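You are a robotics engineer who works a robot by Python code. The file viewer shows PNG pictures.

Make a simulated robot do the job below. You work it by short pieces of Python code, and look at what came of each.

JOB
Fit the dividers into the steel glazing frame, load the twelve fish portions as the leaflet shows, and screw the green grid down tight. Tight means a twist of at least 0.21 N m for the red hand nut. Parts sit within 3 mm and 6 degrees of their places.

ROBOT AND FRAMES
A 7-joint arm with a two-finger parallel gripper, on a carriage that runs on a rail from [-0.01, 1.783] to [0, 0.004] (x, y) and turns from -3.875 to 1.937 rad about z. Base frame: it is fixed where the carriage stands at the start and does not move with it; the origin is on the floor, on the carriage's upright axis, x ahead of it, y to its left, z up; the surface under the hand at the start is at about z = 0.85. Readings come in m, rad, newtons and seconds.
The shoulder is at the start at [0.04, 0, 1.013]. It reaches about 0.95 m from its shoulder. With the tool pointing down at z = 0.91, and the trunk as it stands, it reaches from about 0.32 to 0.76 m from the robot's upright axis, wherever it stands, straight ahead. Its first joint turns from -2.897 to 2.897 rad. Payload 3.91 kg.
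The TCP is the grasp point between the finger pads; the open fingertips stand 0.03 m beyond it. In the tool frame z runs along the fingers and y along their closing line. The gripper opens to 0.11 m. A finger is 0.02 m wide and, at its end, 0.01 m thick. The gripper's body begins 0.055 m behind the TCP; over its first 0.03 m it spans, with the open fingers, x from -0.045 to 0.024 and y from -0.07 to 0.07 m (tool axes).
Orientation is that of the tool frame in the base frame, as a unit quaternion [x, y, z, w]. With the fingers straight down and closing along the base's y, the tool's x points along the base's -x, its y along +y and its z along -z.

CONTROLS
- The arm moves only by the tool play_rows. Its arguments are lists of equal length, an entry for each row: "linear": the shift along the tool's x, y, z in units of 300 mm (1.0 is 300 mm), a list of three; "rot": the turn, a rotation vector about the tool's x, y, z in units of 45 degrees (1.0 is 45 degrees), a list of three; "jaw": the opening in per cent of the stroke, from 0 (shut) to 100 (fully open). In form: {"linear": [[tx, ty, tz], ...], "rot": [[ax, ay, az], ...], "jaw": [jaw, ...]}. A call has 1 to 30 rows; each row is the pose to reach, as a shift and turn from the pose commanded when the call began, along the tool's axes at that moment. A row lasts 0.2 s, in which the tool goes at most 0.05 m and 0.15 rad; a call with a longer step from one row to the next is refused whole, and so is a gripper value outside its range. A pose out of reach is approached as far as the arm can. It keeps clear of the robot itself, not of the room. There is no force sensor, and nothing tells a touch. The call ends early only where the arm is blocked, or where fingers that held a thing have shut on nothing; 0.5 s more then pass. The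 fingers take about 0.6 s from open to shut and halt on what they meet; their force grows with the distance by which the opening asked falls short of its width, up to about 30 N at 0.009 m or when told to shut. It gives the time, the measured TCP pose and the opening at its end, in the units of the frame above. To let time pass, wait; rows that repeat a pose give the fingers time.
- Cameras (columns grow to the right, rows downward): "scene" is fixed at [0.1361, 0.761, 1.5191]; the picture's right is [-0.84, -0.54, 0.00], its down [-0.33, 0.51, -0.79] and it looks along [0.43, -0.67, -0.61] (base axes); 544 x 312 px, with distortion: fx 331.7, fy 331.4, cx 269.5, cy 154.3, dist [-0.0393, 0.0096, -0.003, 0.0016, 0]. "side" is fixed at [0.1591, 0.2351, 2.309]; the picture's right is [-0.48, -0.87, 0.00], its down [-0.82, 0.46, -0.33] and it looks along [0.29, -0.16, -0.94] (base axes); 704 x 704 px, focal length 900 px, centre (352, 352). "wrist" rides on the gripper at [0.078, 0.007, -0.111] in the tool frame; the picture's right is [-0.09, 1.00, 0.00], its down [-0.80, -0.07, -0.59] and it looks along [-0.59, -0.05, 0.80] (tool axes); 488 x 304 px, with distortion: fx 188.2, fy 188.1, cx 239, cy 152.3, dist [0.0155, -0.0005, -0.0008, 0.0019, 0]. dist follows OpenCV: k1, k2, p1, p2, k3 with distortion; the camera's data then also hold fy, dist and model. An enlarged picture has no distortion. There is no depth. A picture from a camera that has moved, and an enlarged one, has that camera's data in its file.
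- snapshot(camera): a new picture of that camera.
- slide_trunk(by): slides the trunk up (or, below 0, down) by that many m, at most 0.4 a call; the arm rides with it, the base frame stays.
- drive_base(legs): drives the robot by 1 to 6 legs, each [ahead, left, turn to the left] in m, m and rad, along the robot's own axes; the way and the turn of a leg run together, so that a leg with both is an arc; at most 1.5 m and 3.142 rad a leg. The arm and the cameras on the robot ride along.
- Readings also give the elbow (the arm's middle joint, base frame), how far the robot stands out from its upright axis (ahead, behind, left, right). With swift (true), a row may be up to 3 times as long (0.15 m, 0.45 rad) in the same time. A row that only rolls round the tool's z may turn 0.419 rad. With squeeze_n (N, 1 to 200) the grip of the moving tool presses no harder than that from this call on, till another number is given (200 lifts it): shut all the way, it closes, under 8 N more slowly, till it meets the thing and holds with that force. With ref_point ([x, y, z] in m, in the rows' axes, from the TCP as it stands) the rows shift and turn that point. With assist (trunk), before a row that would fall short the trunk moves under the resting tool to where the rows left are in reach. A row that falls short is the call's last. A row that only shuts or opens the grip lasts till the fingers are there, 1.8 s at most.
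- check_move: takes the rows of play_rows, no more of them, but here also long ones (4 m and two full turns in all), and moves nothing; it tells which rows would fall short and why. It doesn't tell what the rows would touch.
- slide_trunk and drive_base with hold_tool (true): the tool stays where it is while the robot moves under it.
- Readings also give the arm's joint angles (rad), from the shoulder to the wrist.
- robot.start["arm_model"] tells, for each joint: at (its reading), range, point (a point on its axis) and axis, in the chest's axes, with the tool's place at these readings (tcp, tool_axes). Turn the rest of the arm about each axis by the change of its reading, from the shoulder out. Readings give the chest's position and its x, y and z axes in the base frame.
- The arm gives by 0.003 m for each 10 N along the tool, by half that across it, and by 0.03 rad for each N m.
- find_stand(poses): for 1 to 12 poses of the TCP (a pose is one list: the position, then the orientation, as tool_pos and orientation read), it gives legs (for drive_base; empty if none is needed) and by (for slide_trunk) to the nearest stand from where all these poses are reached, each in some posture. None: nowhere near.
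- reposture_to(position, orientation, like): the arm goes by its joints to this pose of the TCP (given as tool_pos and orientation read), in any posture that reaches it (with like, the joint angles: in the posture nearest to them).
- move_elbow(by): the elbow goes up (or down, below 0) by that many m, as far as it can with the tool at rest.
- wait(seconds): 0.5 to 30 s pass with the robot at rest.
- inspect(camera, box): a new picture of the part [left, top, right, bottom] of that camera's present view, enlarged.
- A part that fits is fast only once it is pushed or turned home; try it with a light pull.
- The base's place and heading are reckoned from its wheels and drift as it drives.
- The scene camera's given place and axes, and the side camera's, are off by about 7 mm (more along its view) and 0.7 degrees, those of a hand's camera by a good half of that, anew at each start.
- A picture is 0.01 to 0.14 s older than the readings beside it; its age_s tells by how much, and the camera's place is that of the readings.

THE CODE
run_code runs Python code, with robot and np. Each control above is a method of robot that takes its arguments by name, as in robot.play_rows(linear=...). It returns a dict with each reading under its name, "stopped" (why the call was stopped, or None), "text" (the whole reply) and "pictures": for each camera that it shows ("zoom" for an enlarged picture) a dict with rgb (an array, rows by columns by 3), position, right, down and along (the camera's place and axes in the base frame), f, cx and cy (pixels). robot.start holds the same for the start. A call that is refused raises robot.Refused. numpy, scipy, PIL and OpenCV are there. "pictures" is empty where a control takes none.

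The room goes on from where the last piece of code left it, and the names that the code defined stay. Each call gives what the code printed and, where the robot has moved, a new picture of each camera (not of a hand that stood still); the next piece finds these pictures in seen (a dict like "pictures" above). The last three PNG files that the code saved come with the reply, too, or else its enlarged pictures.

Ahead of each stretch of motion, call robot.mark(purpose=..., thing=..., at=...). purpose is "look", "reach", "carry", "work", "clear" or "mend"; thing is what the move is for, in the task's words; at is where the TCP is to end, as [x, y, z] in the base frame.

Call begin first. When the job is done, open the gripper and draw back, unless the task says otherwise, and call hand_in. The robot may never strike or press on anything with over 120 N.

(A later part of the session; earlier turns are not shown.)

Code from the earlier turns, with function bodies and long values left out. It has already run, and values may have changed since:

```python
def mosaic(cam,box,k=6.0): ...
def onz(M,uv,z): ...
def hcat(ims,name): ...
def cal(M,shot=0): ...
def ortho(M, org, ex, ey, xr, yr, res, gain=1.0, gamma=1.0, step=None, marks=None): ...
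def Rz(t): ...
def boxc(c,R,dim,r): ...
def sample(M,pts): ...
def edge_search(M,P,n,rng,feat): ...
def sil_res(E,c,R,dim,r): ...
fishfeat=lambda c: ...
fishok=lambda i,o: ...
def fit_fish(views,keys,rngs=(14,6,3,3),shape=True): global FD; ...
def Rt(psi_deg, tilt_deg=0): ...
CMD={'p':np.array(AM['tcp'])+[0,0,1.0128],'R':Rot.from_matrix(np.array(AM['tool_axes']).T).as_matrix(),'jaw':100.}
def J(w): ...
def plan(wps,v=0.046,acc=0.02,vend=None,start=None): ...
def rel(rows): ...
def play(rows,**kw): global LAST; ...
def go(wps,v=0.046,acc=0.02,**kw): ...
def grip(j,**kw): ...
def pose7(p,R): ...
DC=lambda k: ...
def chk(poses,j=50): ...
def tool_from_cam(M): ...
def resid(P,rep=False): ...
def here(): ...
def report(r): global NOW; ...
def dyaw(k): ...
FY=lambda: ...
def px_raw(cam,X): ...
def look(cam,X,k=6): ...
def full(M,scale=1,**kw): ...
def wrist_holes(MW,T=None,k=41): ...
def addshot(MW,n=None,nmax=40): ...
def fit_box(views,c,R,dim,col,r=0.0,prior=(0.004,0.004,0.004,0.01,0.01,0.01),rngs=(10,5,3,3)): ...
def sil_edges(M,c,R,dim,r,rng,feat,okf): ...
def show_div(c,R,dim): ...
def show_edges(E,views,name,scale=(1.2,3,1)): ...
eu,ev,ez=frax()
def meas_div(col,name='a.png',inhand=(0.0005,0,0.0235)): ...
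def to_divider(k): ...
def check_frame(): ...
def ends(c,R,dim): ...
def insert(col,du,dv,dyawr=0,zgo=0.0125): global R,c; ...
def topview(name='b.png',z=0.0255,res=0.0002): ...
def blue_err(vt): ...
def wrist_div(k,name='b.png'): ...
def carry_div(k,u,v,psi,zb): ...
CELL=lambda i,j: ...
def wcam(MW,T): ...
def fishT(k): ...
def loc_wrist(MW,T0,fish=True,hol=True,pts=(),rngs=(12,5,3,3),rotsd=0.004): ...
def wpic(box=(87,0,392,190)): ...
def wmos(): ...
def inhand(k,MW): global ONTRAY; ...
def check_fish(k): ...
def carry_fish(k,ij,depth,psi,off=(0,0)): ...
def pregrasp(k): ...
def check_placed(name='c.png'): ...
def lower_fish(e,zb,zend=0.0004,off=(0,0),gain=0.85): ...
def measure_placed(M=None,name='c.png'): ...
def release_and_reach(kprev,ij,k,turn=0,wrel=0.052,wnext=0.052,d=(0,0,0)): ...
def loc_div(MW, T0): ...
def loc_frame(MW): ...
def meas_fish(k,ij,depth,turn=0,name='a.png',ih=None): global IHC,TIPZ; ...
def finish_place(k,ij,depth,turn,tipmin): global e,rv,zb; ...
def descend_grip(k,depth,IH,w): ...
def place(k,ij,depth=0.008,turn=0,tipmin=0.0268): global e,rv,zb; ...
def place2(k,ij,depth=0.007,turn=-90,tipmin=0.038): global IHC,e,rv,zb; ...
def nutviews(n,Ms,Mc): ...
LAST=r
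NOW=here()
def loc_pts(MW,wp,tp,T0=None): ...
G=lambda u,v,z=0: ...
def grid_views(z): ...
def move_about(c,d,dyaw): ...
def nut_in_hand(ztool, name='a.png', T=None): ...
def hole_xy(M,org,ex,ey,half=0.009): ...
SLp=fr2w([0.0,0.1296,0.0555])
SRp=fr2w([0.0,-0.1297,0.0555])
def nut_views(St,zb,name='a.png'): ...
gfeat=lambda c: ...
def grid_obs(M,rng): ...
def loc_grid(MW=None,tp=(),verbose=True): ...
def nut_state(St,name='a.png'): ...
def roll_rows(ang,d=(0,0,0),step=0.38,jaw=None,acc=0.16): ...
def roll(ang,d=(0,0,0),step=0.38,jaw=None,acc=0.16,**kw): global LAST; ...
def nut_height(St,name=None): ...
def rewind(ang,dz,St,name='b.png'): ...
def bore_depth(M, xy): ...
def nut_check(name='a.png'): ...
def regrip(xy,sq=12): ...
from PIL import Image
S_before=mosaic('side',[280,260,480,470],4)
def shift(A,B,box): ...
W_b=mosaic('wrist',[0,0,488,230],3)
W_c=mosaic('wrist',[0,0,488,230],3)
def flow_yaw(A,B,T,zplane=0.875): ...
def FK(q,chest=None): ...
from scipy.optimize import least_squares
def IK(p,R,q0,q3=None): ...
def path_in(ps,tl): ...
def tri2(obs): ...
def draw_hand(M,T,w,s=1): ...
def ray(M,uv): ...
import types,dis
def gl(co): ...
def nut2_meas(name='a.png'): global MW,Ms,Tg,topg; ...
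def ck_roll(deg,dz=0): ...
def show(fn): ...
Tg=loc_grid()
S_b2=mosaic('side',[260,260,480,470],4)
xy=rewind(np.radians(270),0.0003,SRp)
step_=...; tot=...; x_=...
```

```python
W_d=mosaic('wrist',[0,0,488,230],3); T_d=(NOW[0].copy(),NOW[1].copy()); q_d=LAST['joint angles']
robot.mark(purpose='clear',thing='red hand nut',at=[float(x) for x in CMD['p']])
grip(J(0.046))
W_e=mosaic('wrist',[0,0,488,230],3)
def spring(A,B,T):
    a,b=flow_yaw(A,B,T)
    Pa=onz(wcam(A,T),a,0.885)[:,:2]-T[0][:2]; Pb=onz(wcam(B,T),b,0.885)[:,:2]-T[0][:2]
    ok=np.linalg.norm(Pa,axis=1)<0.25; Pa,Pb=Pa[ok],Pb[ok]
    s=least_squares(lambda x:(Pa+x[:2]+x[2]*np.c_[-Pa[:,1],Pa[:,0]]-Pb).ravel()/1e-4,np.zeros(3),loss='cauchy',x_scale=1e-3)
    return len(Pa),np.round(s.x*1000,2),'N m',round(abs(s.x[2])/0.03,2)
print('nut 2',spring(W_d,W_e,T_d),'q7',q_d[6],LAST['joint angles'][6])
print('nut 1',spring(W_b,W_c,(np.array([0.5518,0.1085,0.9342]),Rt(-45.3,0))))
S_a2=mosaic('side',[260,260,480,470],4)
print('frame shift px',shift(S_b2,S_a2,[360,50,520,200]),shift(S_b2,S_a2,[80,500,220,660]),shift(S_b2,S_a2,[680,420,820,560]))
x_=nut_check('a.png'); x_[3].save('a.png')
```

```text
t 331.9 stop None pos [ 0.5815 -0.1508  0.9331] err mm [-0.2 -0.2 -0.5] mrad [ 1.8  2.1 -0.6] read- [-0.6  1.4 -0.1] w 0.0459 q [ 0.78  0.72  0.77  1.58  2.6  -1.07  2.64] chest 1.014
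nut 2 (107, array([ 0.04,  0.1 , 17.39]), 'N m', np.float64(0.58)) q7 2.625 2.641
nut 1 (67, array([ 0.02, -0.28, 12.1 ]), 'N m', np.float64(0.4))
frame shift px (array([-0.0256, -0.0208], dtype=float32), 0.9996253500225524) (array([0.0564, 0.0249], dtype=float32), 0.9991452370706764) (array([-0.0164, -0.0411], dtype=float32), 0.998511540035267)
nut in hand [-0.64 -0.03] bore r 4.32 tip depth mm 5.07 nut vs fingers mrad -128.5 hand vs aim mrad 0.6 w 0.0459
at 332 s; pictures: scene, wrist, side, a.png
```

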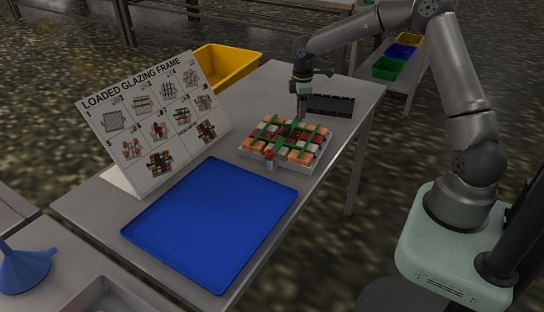

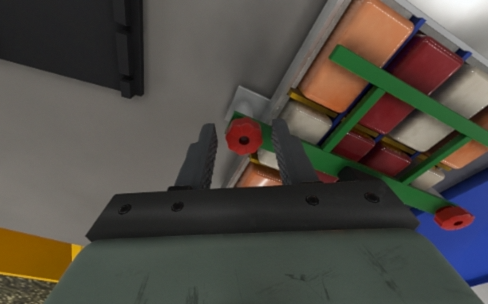

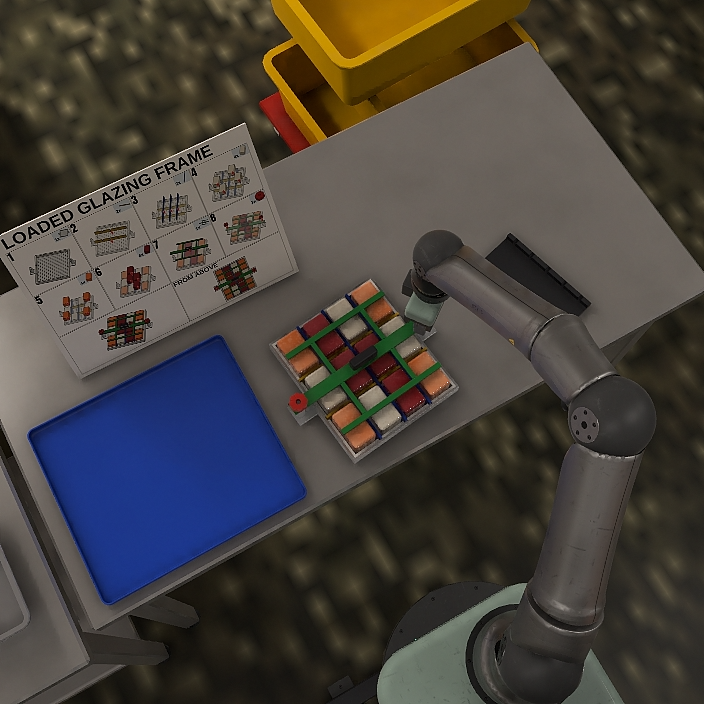

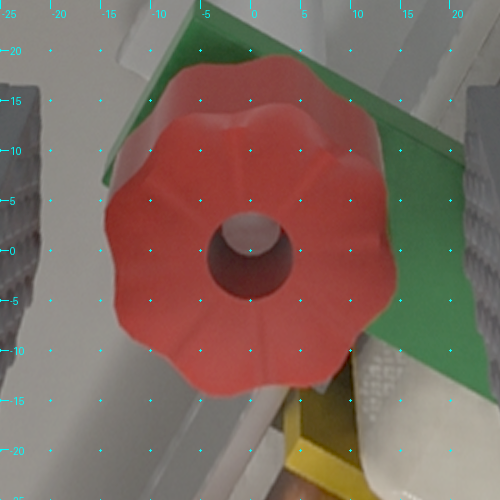

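```python
Pe=np.array([0.52,-0.25,1.08])
wps=[(CMD['p']+[0,0,0.06],None,J(0.06),0.03),(Pe,None,100,0)]
ck=robot.check_move(**rel(plan(wps)))['text']; print(ck)
assert ck.startswith('every')
robot.mark(purpose='clear',thing='red hand nut',at=[float(x) for x in Pe])
go(wps,squeeze_n=200)
SF=cal(mosaic('side',[255,260,480,480],6))
C0=np.array([0.566,-0.0211,0.894])
print(eu,ev)
fy=np.radians(6.9); fwd=np.array([np.cos(fy),np.sin(fy),0]); rgt=np.array([np.sin(fy),-np.cos(fy),0])
o1=ortho(SF,C0,rgt,fwd,(-0.16,0.16),(-0.13,0.13),0.0003,gamma=0.8)
r_=robot.inspect(camera='side',box=[200,243,270,313]); lf=Image.fromarray(r_['pictures']['zoom']['rgb']).rotate(-26,Image.BICUBIC)
hcat([o1,lf],'a.png')
SC=mosaic('scene',[228,98,342,180],6); Image.fromarray(SC['rgb']).resize((SC['rgb'].shape[1]*2,SC['rgb'].shape[0]*2),Image.BICUBIC).save('b.png')
s0=robot.start['pictures']['side']['rgb']; s1=robot.snapshot(camera='side')['pictures']['side']['rgb']
Image.fromarray(np.hstack([s0,s1])).save('c.png')
```

```text
every row is in reach
t 334.0 stop None pos [ 0.5214 -0.2494  1.0805] err mm [1.4 0.6 0.5] mrad [ 4.4  4.4 -1.3] read- [-0.2  0.8 -2. ] w 0.1078 q [ 1.1   0.56  0.96  1.44  2.68 -1.37  2.38] chest 1.0144
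[0.9928 0.12   0.    ] [-0.12    0.9928  0.    ]
at 334 s; pictures: scene, wrist, side, a.png, b.png, c.png
```

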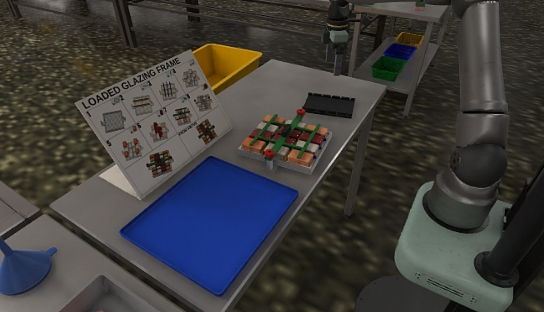

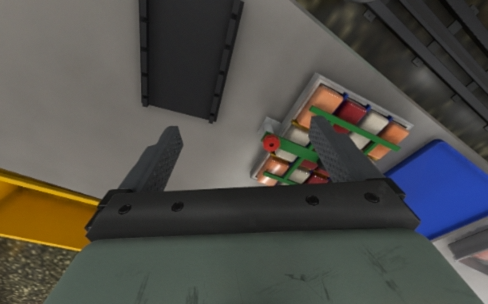

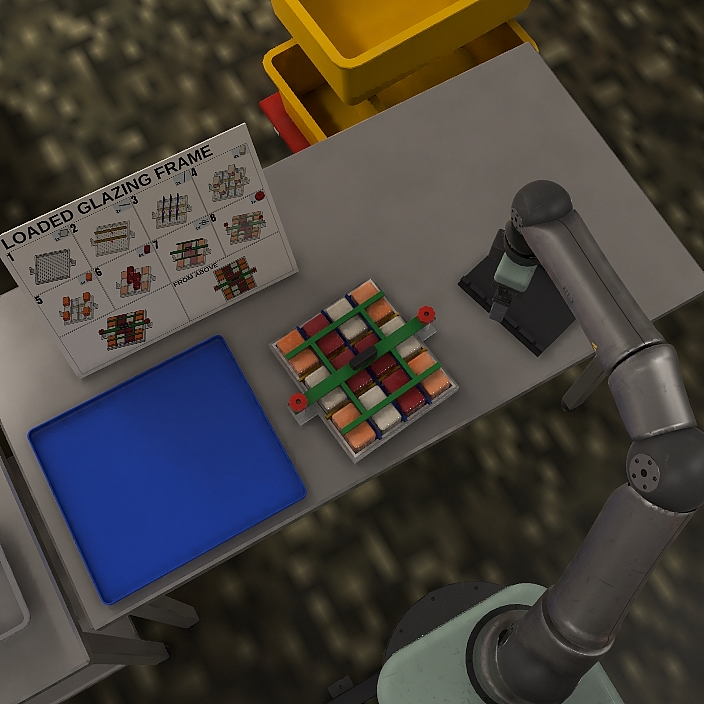

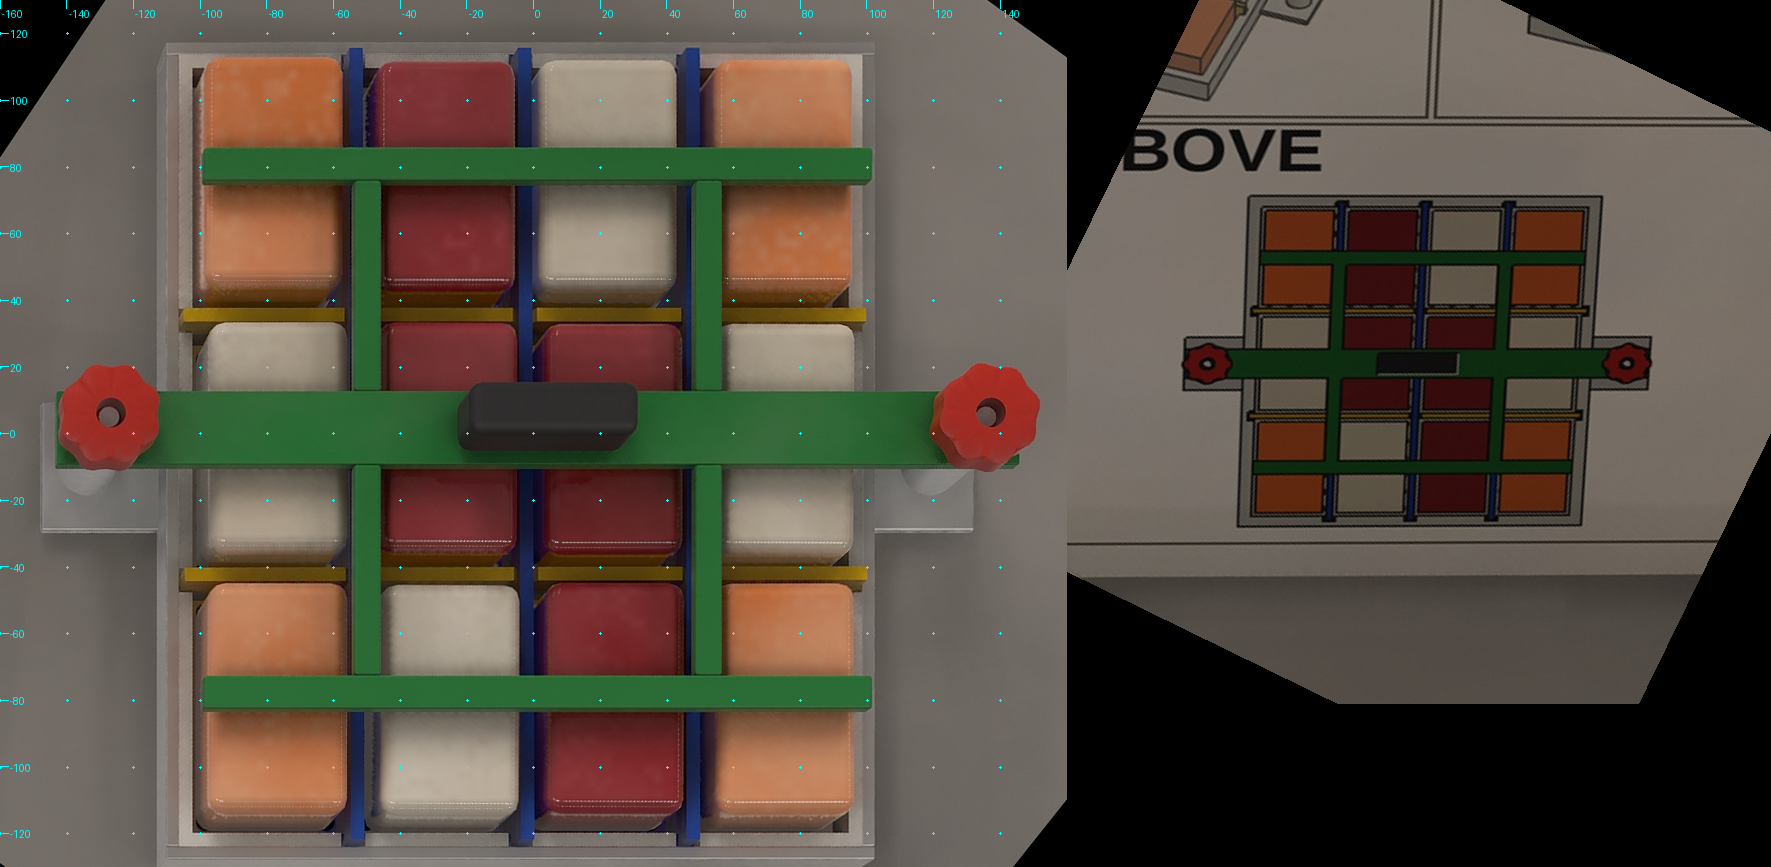

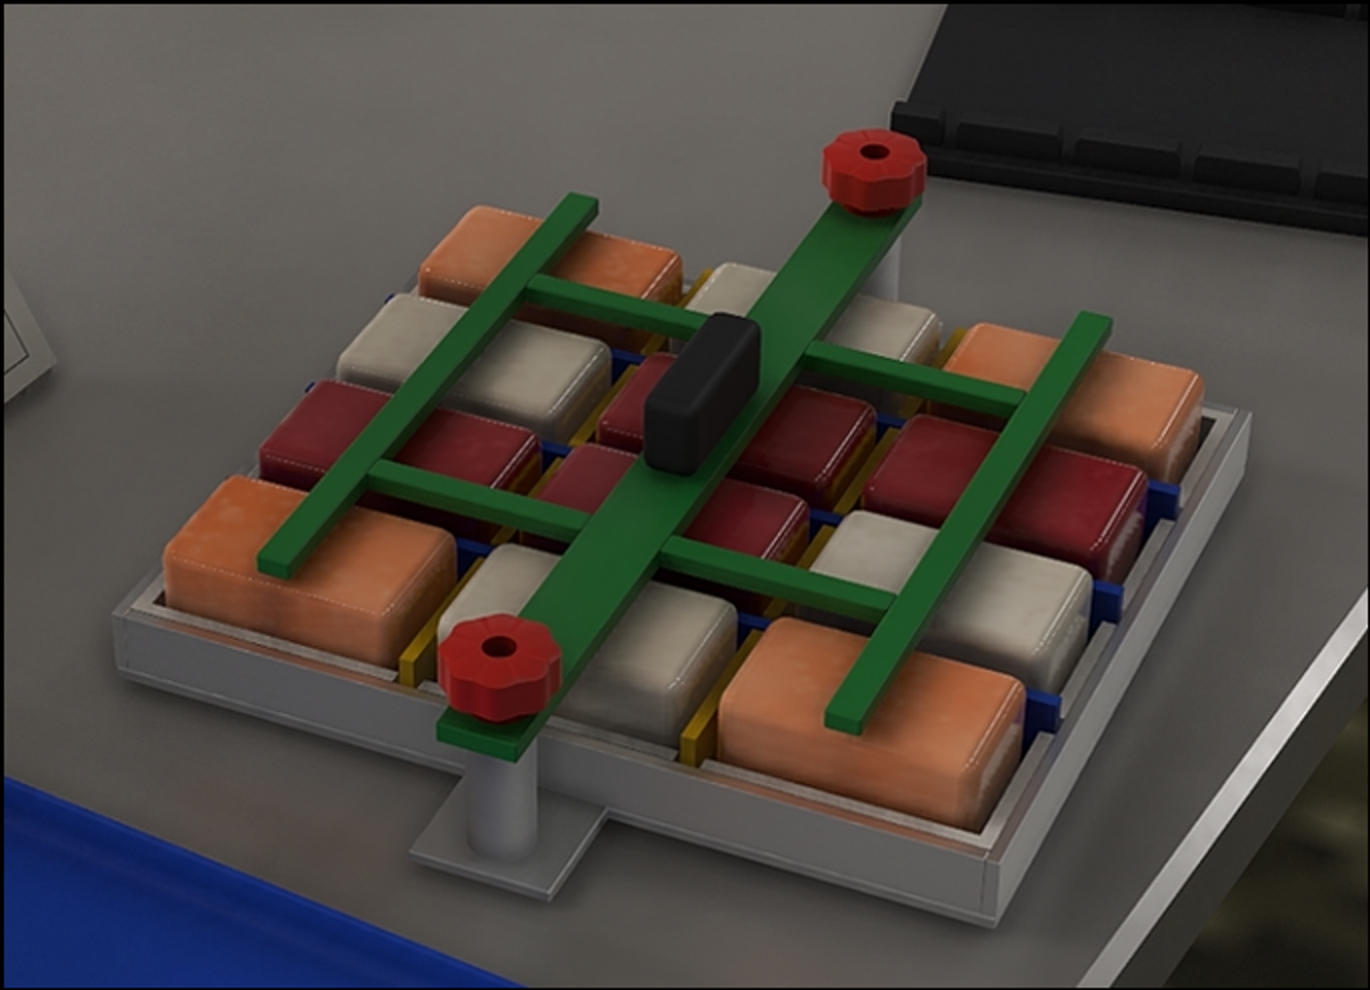

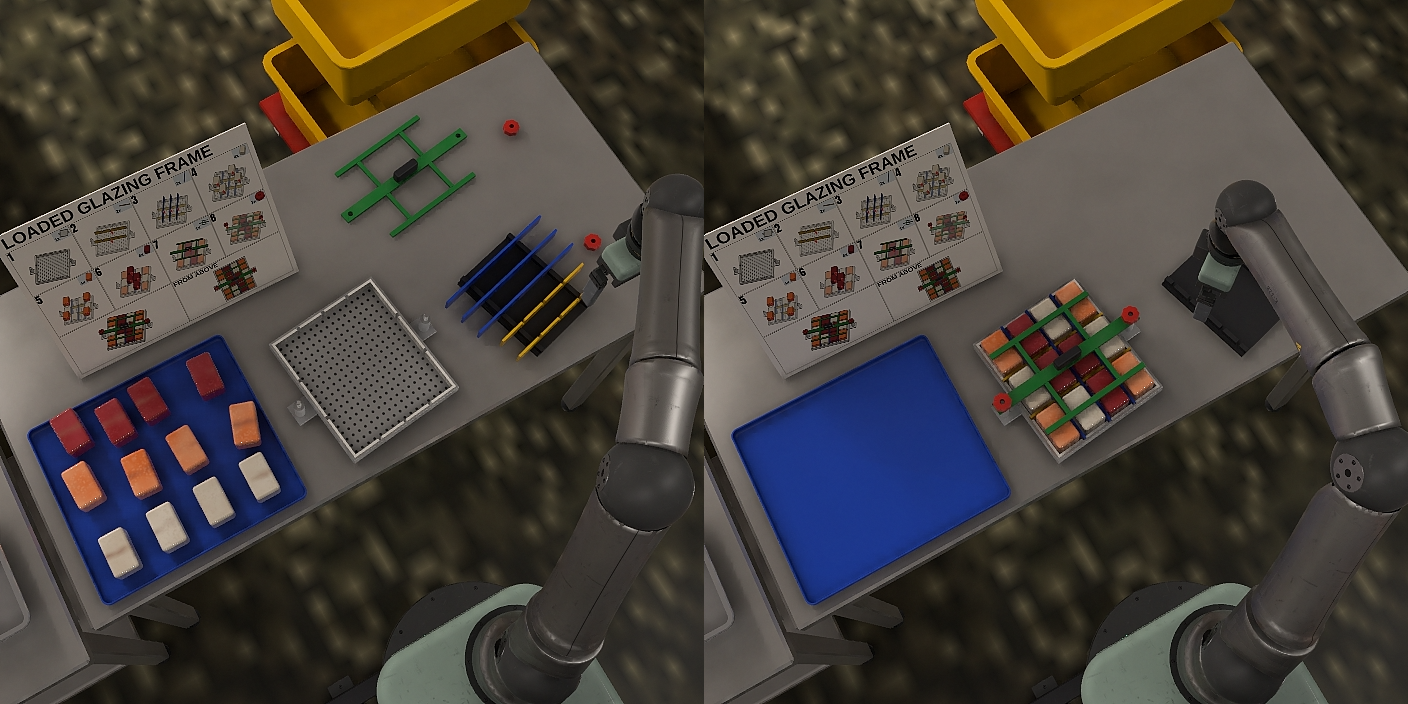

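```python
try:
    out_=measure_placed()
except Exception as e: print('ERR',e)
for S_,n_ in ((SLp,'left'),(SRp,'right')):
    a_,im_=nut_height(S_); print(n_,a_)
    im_.save('a.png' if n_=='left' else 'b.png')
S_end=mosaic('side',[280,260,480,470],4)
print('far white since the grid went on, px',shift(S_before,S_end,[190,150,300,240]))
```

```text
W1 (0, -1.5) off mm [-0.4  0.4] dist 0.6 yaw deg 5.5
W2 (1, -0.5) off mm [0.2 2.3] dist 2.3 yaw deg 0.0
W3 (-1, 0.5) off mm [-0.3 -1.2] dist 1.2 yaw deg -0.2
W4 (0, 1.5) off mm [ 0.  -1.2] dist 1.2 yaw deg 5.2
O1 (1, -1.5) off mm [0.3 0.4] dist 0.5 yaw deg -0.1
O2 (-1, -1.5) off mm [0.2 1.3] dist 1.4 yaw deg -0.3
O3 (1, 1.5) off mm [ 1.1 -0.3] dist 1.1 yaw deg 5.0
O4 (-1, 1.5) off mm [ 0.2 -0.3] dist 0.4 yaw deg -0.1
R1 (1, 0.5) off mm [-0.2  0. ] dist 0.2 yaw deg 0.1
R2 (-1, -0.5) off mm [0.3 0.8] dist 0.9 yaw deg -3.0
R3 (0, -0.5) off mm [-0.4  0.8] dist 0.9 yaw deg 2.5
R4 (0, 0.5) off mm [-0.1  0.7] dist 0.8 yaw deg 3.2
left {'position': array([0.1396, 0.7614, 1.5094]), 'right': array([-0.8501, -0.5265, -0.0084]), 'down': array([-0.318 ,  0.5261, -0.7887]), 'along': array([ 0.4197, -0.6678, -0.6147]), 'f': 1980.2, 'cx': 271.9, 'cy': 182.1, 'age_s': 0.083, 'rgb': array([[[104, 102,  95],
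        [103, 100,  93],
        [106, 102,  95],
        ...,
        [ 94,  90,  86],
        [ 93,  90,  86],
        [ 94,  91,  87]],

       [[105, 101,  95],
        [106, 102,  95],
        [106, 102,  96],
        ...,
        [ 92,  88,  84],
        [ 92,  89,  85],
        [ 93,  90,  86]],

       [[106, 102,  95],
        [105, 100,  95],
        [106, 101,  95],
        ...,
        [ 92,  88,  85],
        [ 91,  88,  85],
        [ 92,  89,  85]],

       ...,

       [[ 20,  42, 111],
        [ 20,  41, 110],
        [ 20,  41, 110],
        ...,
        [ 81,  78,  75],
        [ 79,  76,  73],
        [ 78,  76,  72]],

       [[ 18,  40, 108],
        [ 21,  42, 111],
        [ 21,  42, 111],
        ...,
        [ 80,  78,  75],
        [ 81,  78,  75],
        [ 78,  76,  72]],

       [[ 20,  41, 110],
        [ 22,  43, 111],
        [ 21,  42, 111],
        ...,
        [ 80,  77,  74],
        [ 81,  78,  75],
        [ 80,  77,  74]]], shape=(314, 544, 3), dtype=uint8), 'cam': 'scene'}
right {'position': array([0.1396, 0.7614, 1.5094]), 'right': array([-0.8501, -0.5265, -0.0084]), 'down': array([-0.318 ,  0.5261, -0.7887]), 'along': array([ 0.4197, -0.6678, -0.6147]), 'f': 1980.2, 'cx': 86.9, 'cy': 427.4, 'age_s': 0.083, 'rgb': array([[[106, 100,  96],
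        [108, 101,  97],
        [108, 102,  98],
        ...,
        [106, 101,  97],
        [106, 102,  97],
        [105, 101,  96]],

       [[108, 103,  98],
        [110, 105, 100],
        [109, 104,  99],
        ...,
        [105, 100,  96],
        [106, 102,  97],
        [106, 102,  97]],

       [[107, 103,  98],
        [108, 105,  99],
        [108, 103,  98],
        ...,
        [105, 101,  96],
        [106, 102,  97],
        [105, 101,  96]],

       ...,

       [[ 98,  37,  40],
        [ 95,  36,  39],
        [ 94,  34,  36],
        ...,
        [ 93,  88,  84],
        [ 94,  90,  85],
        [ 94,  91,  85]],

       [[ 96,  36,  39],
        [ 94,  34,  36],
        [ 94,  35,  36],
        ...,
        [ 94,  90,  86],
        [ 94,  90,  86],
        [ 94,  91,  86]],

       [[ 96,  37,  39],
        [ 94,  35,  37],
        [ 95,  36,  37],
        ...,
        [ 93,  90,  86],
        [ 92,  89,  84],
        [ 94,  91,  87]]], shape=(314, 544, 3), dtype=uint8), 'cam': 'scene'}
far white since the grid went on, px (array([-0.1784,  0.2318], dtype=float32), 0.9968486047054802)
at 334 s; pictures: c.png, a.png, b.png
```

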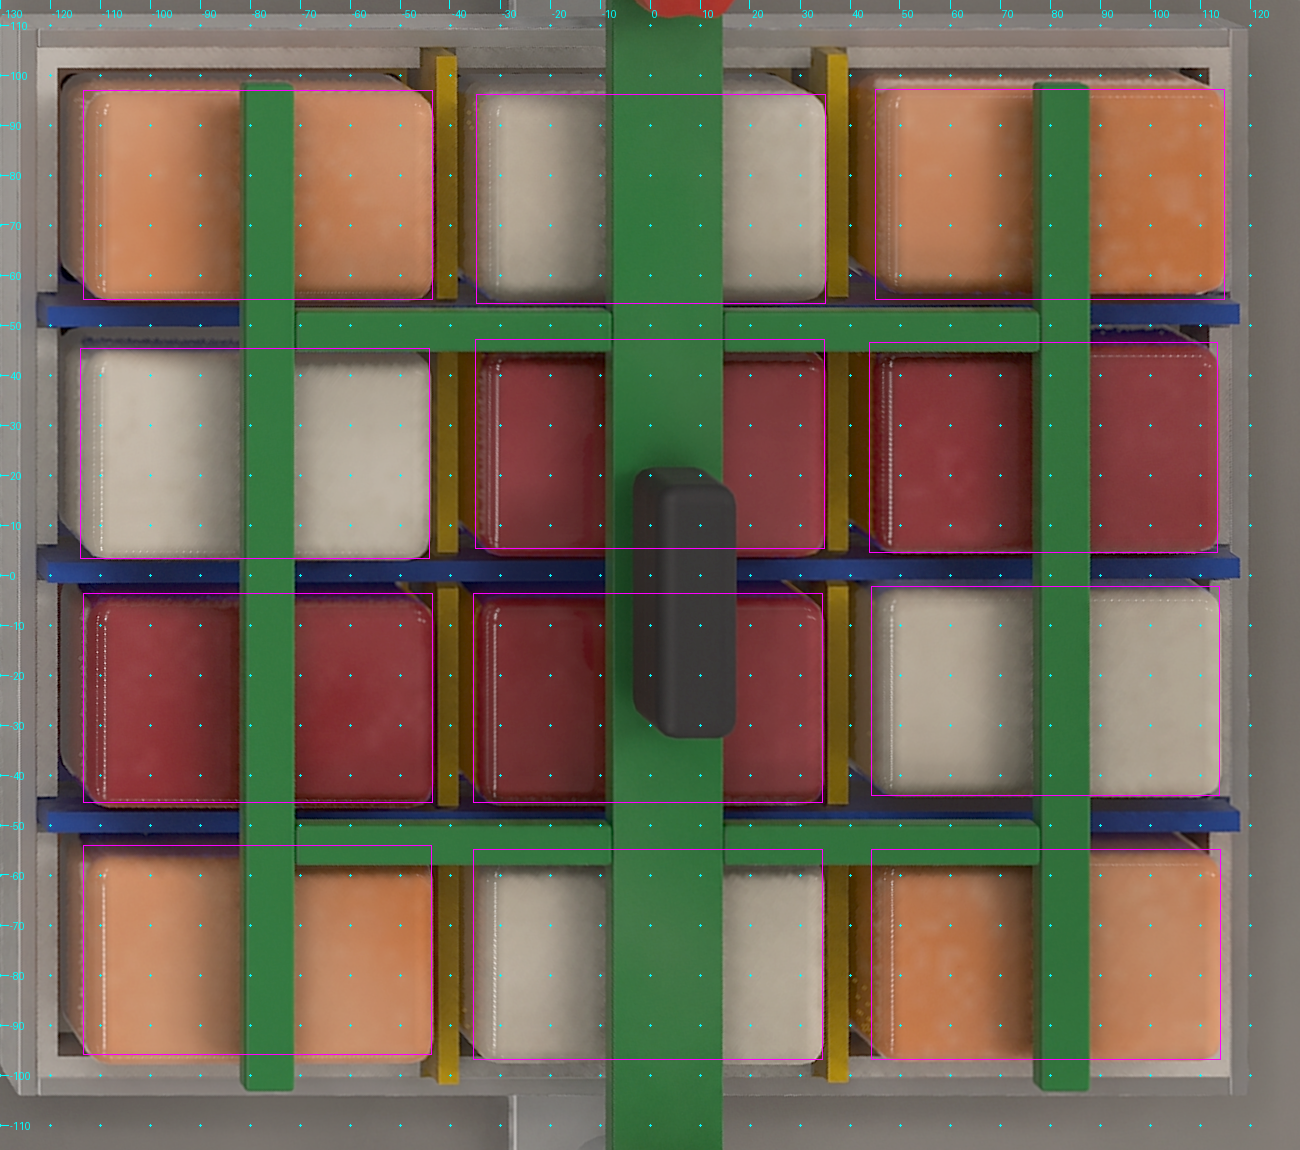

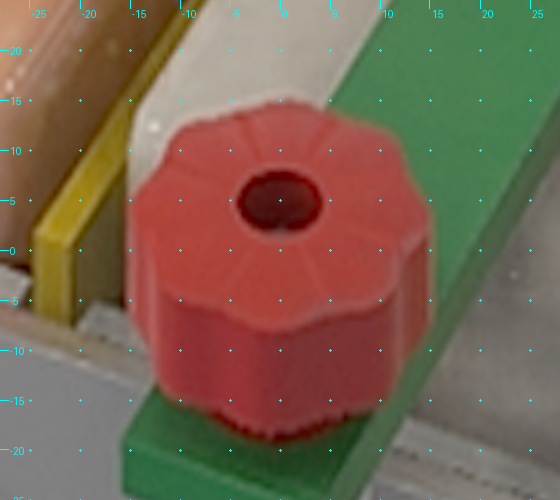

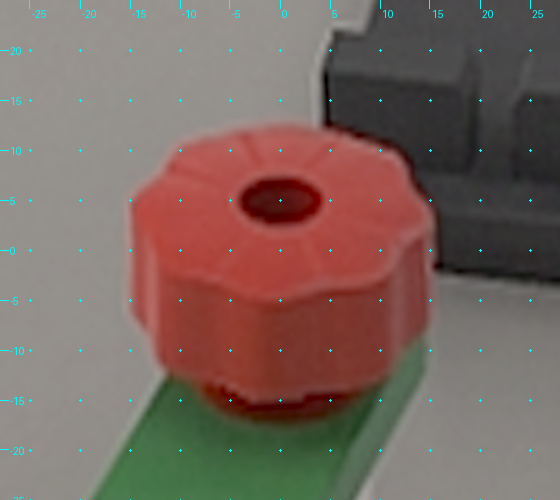

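Request:
hand_in()

```text
Handed in.
```

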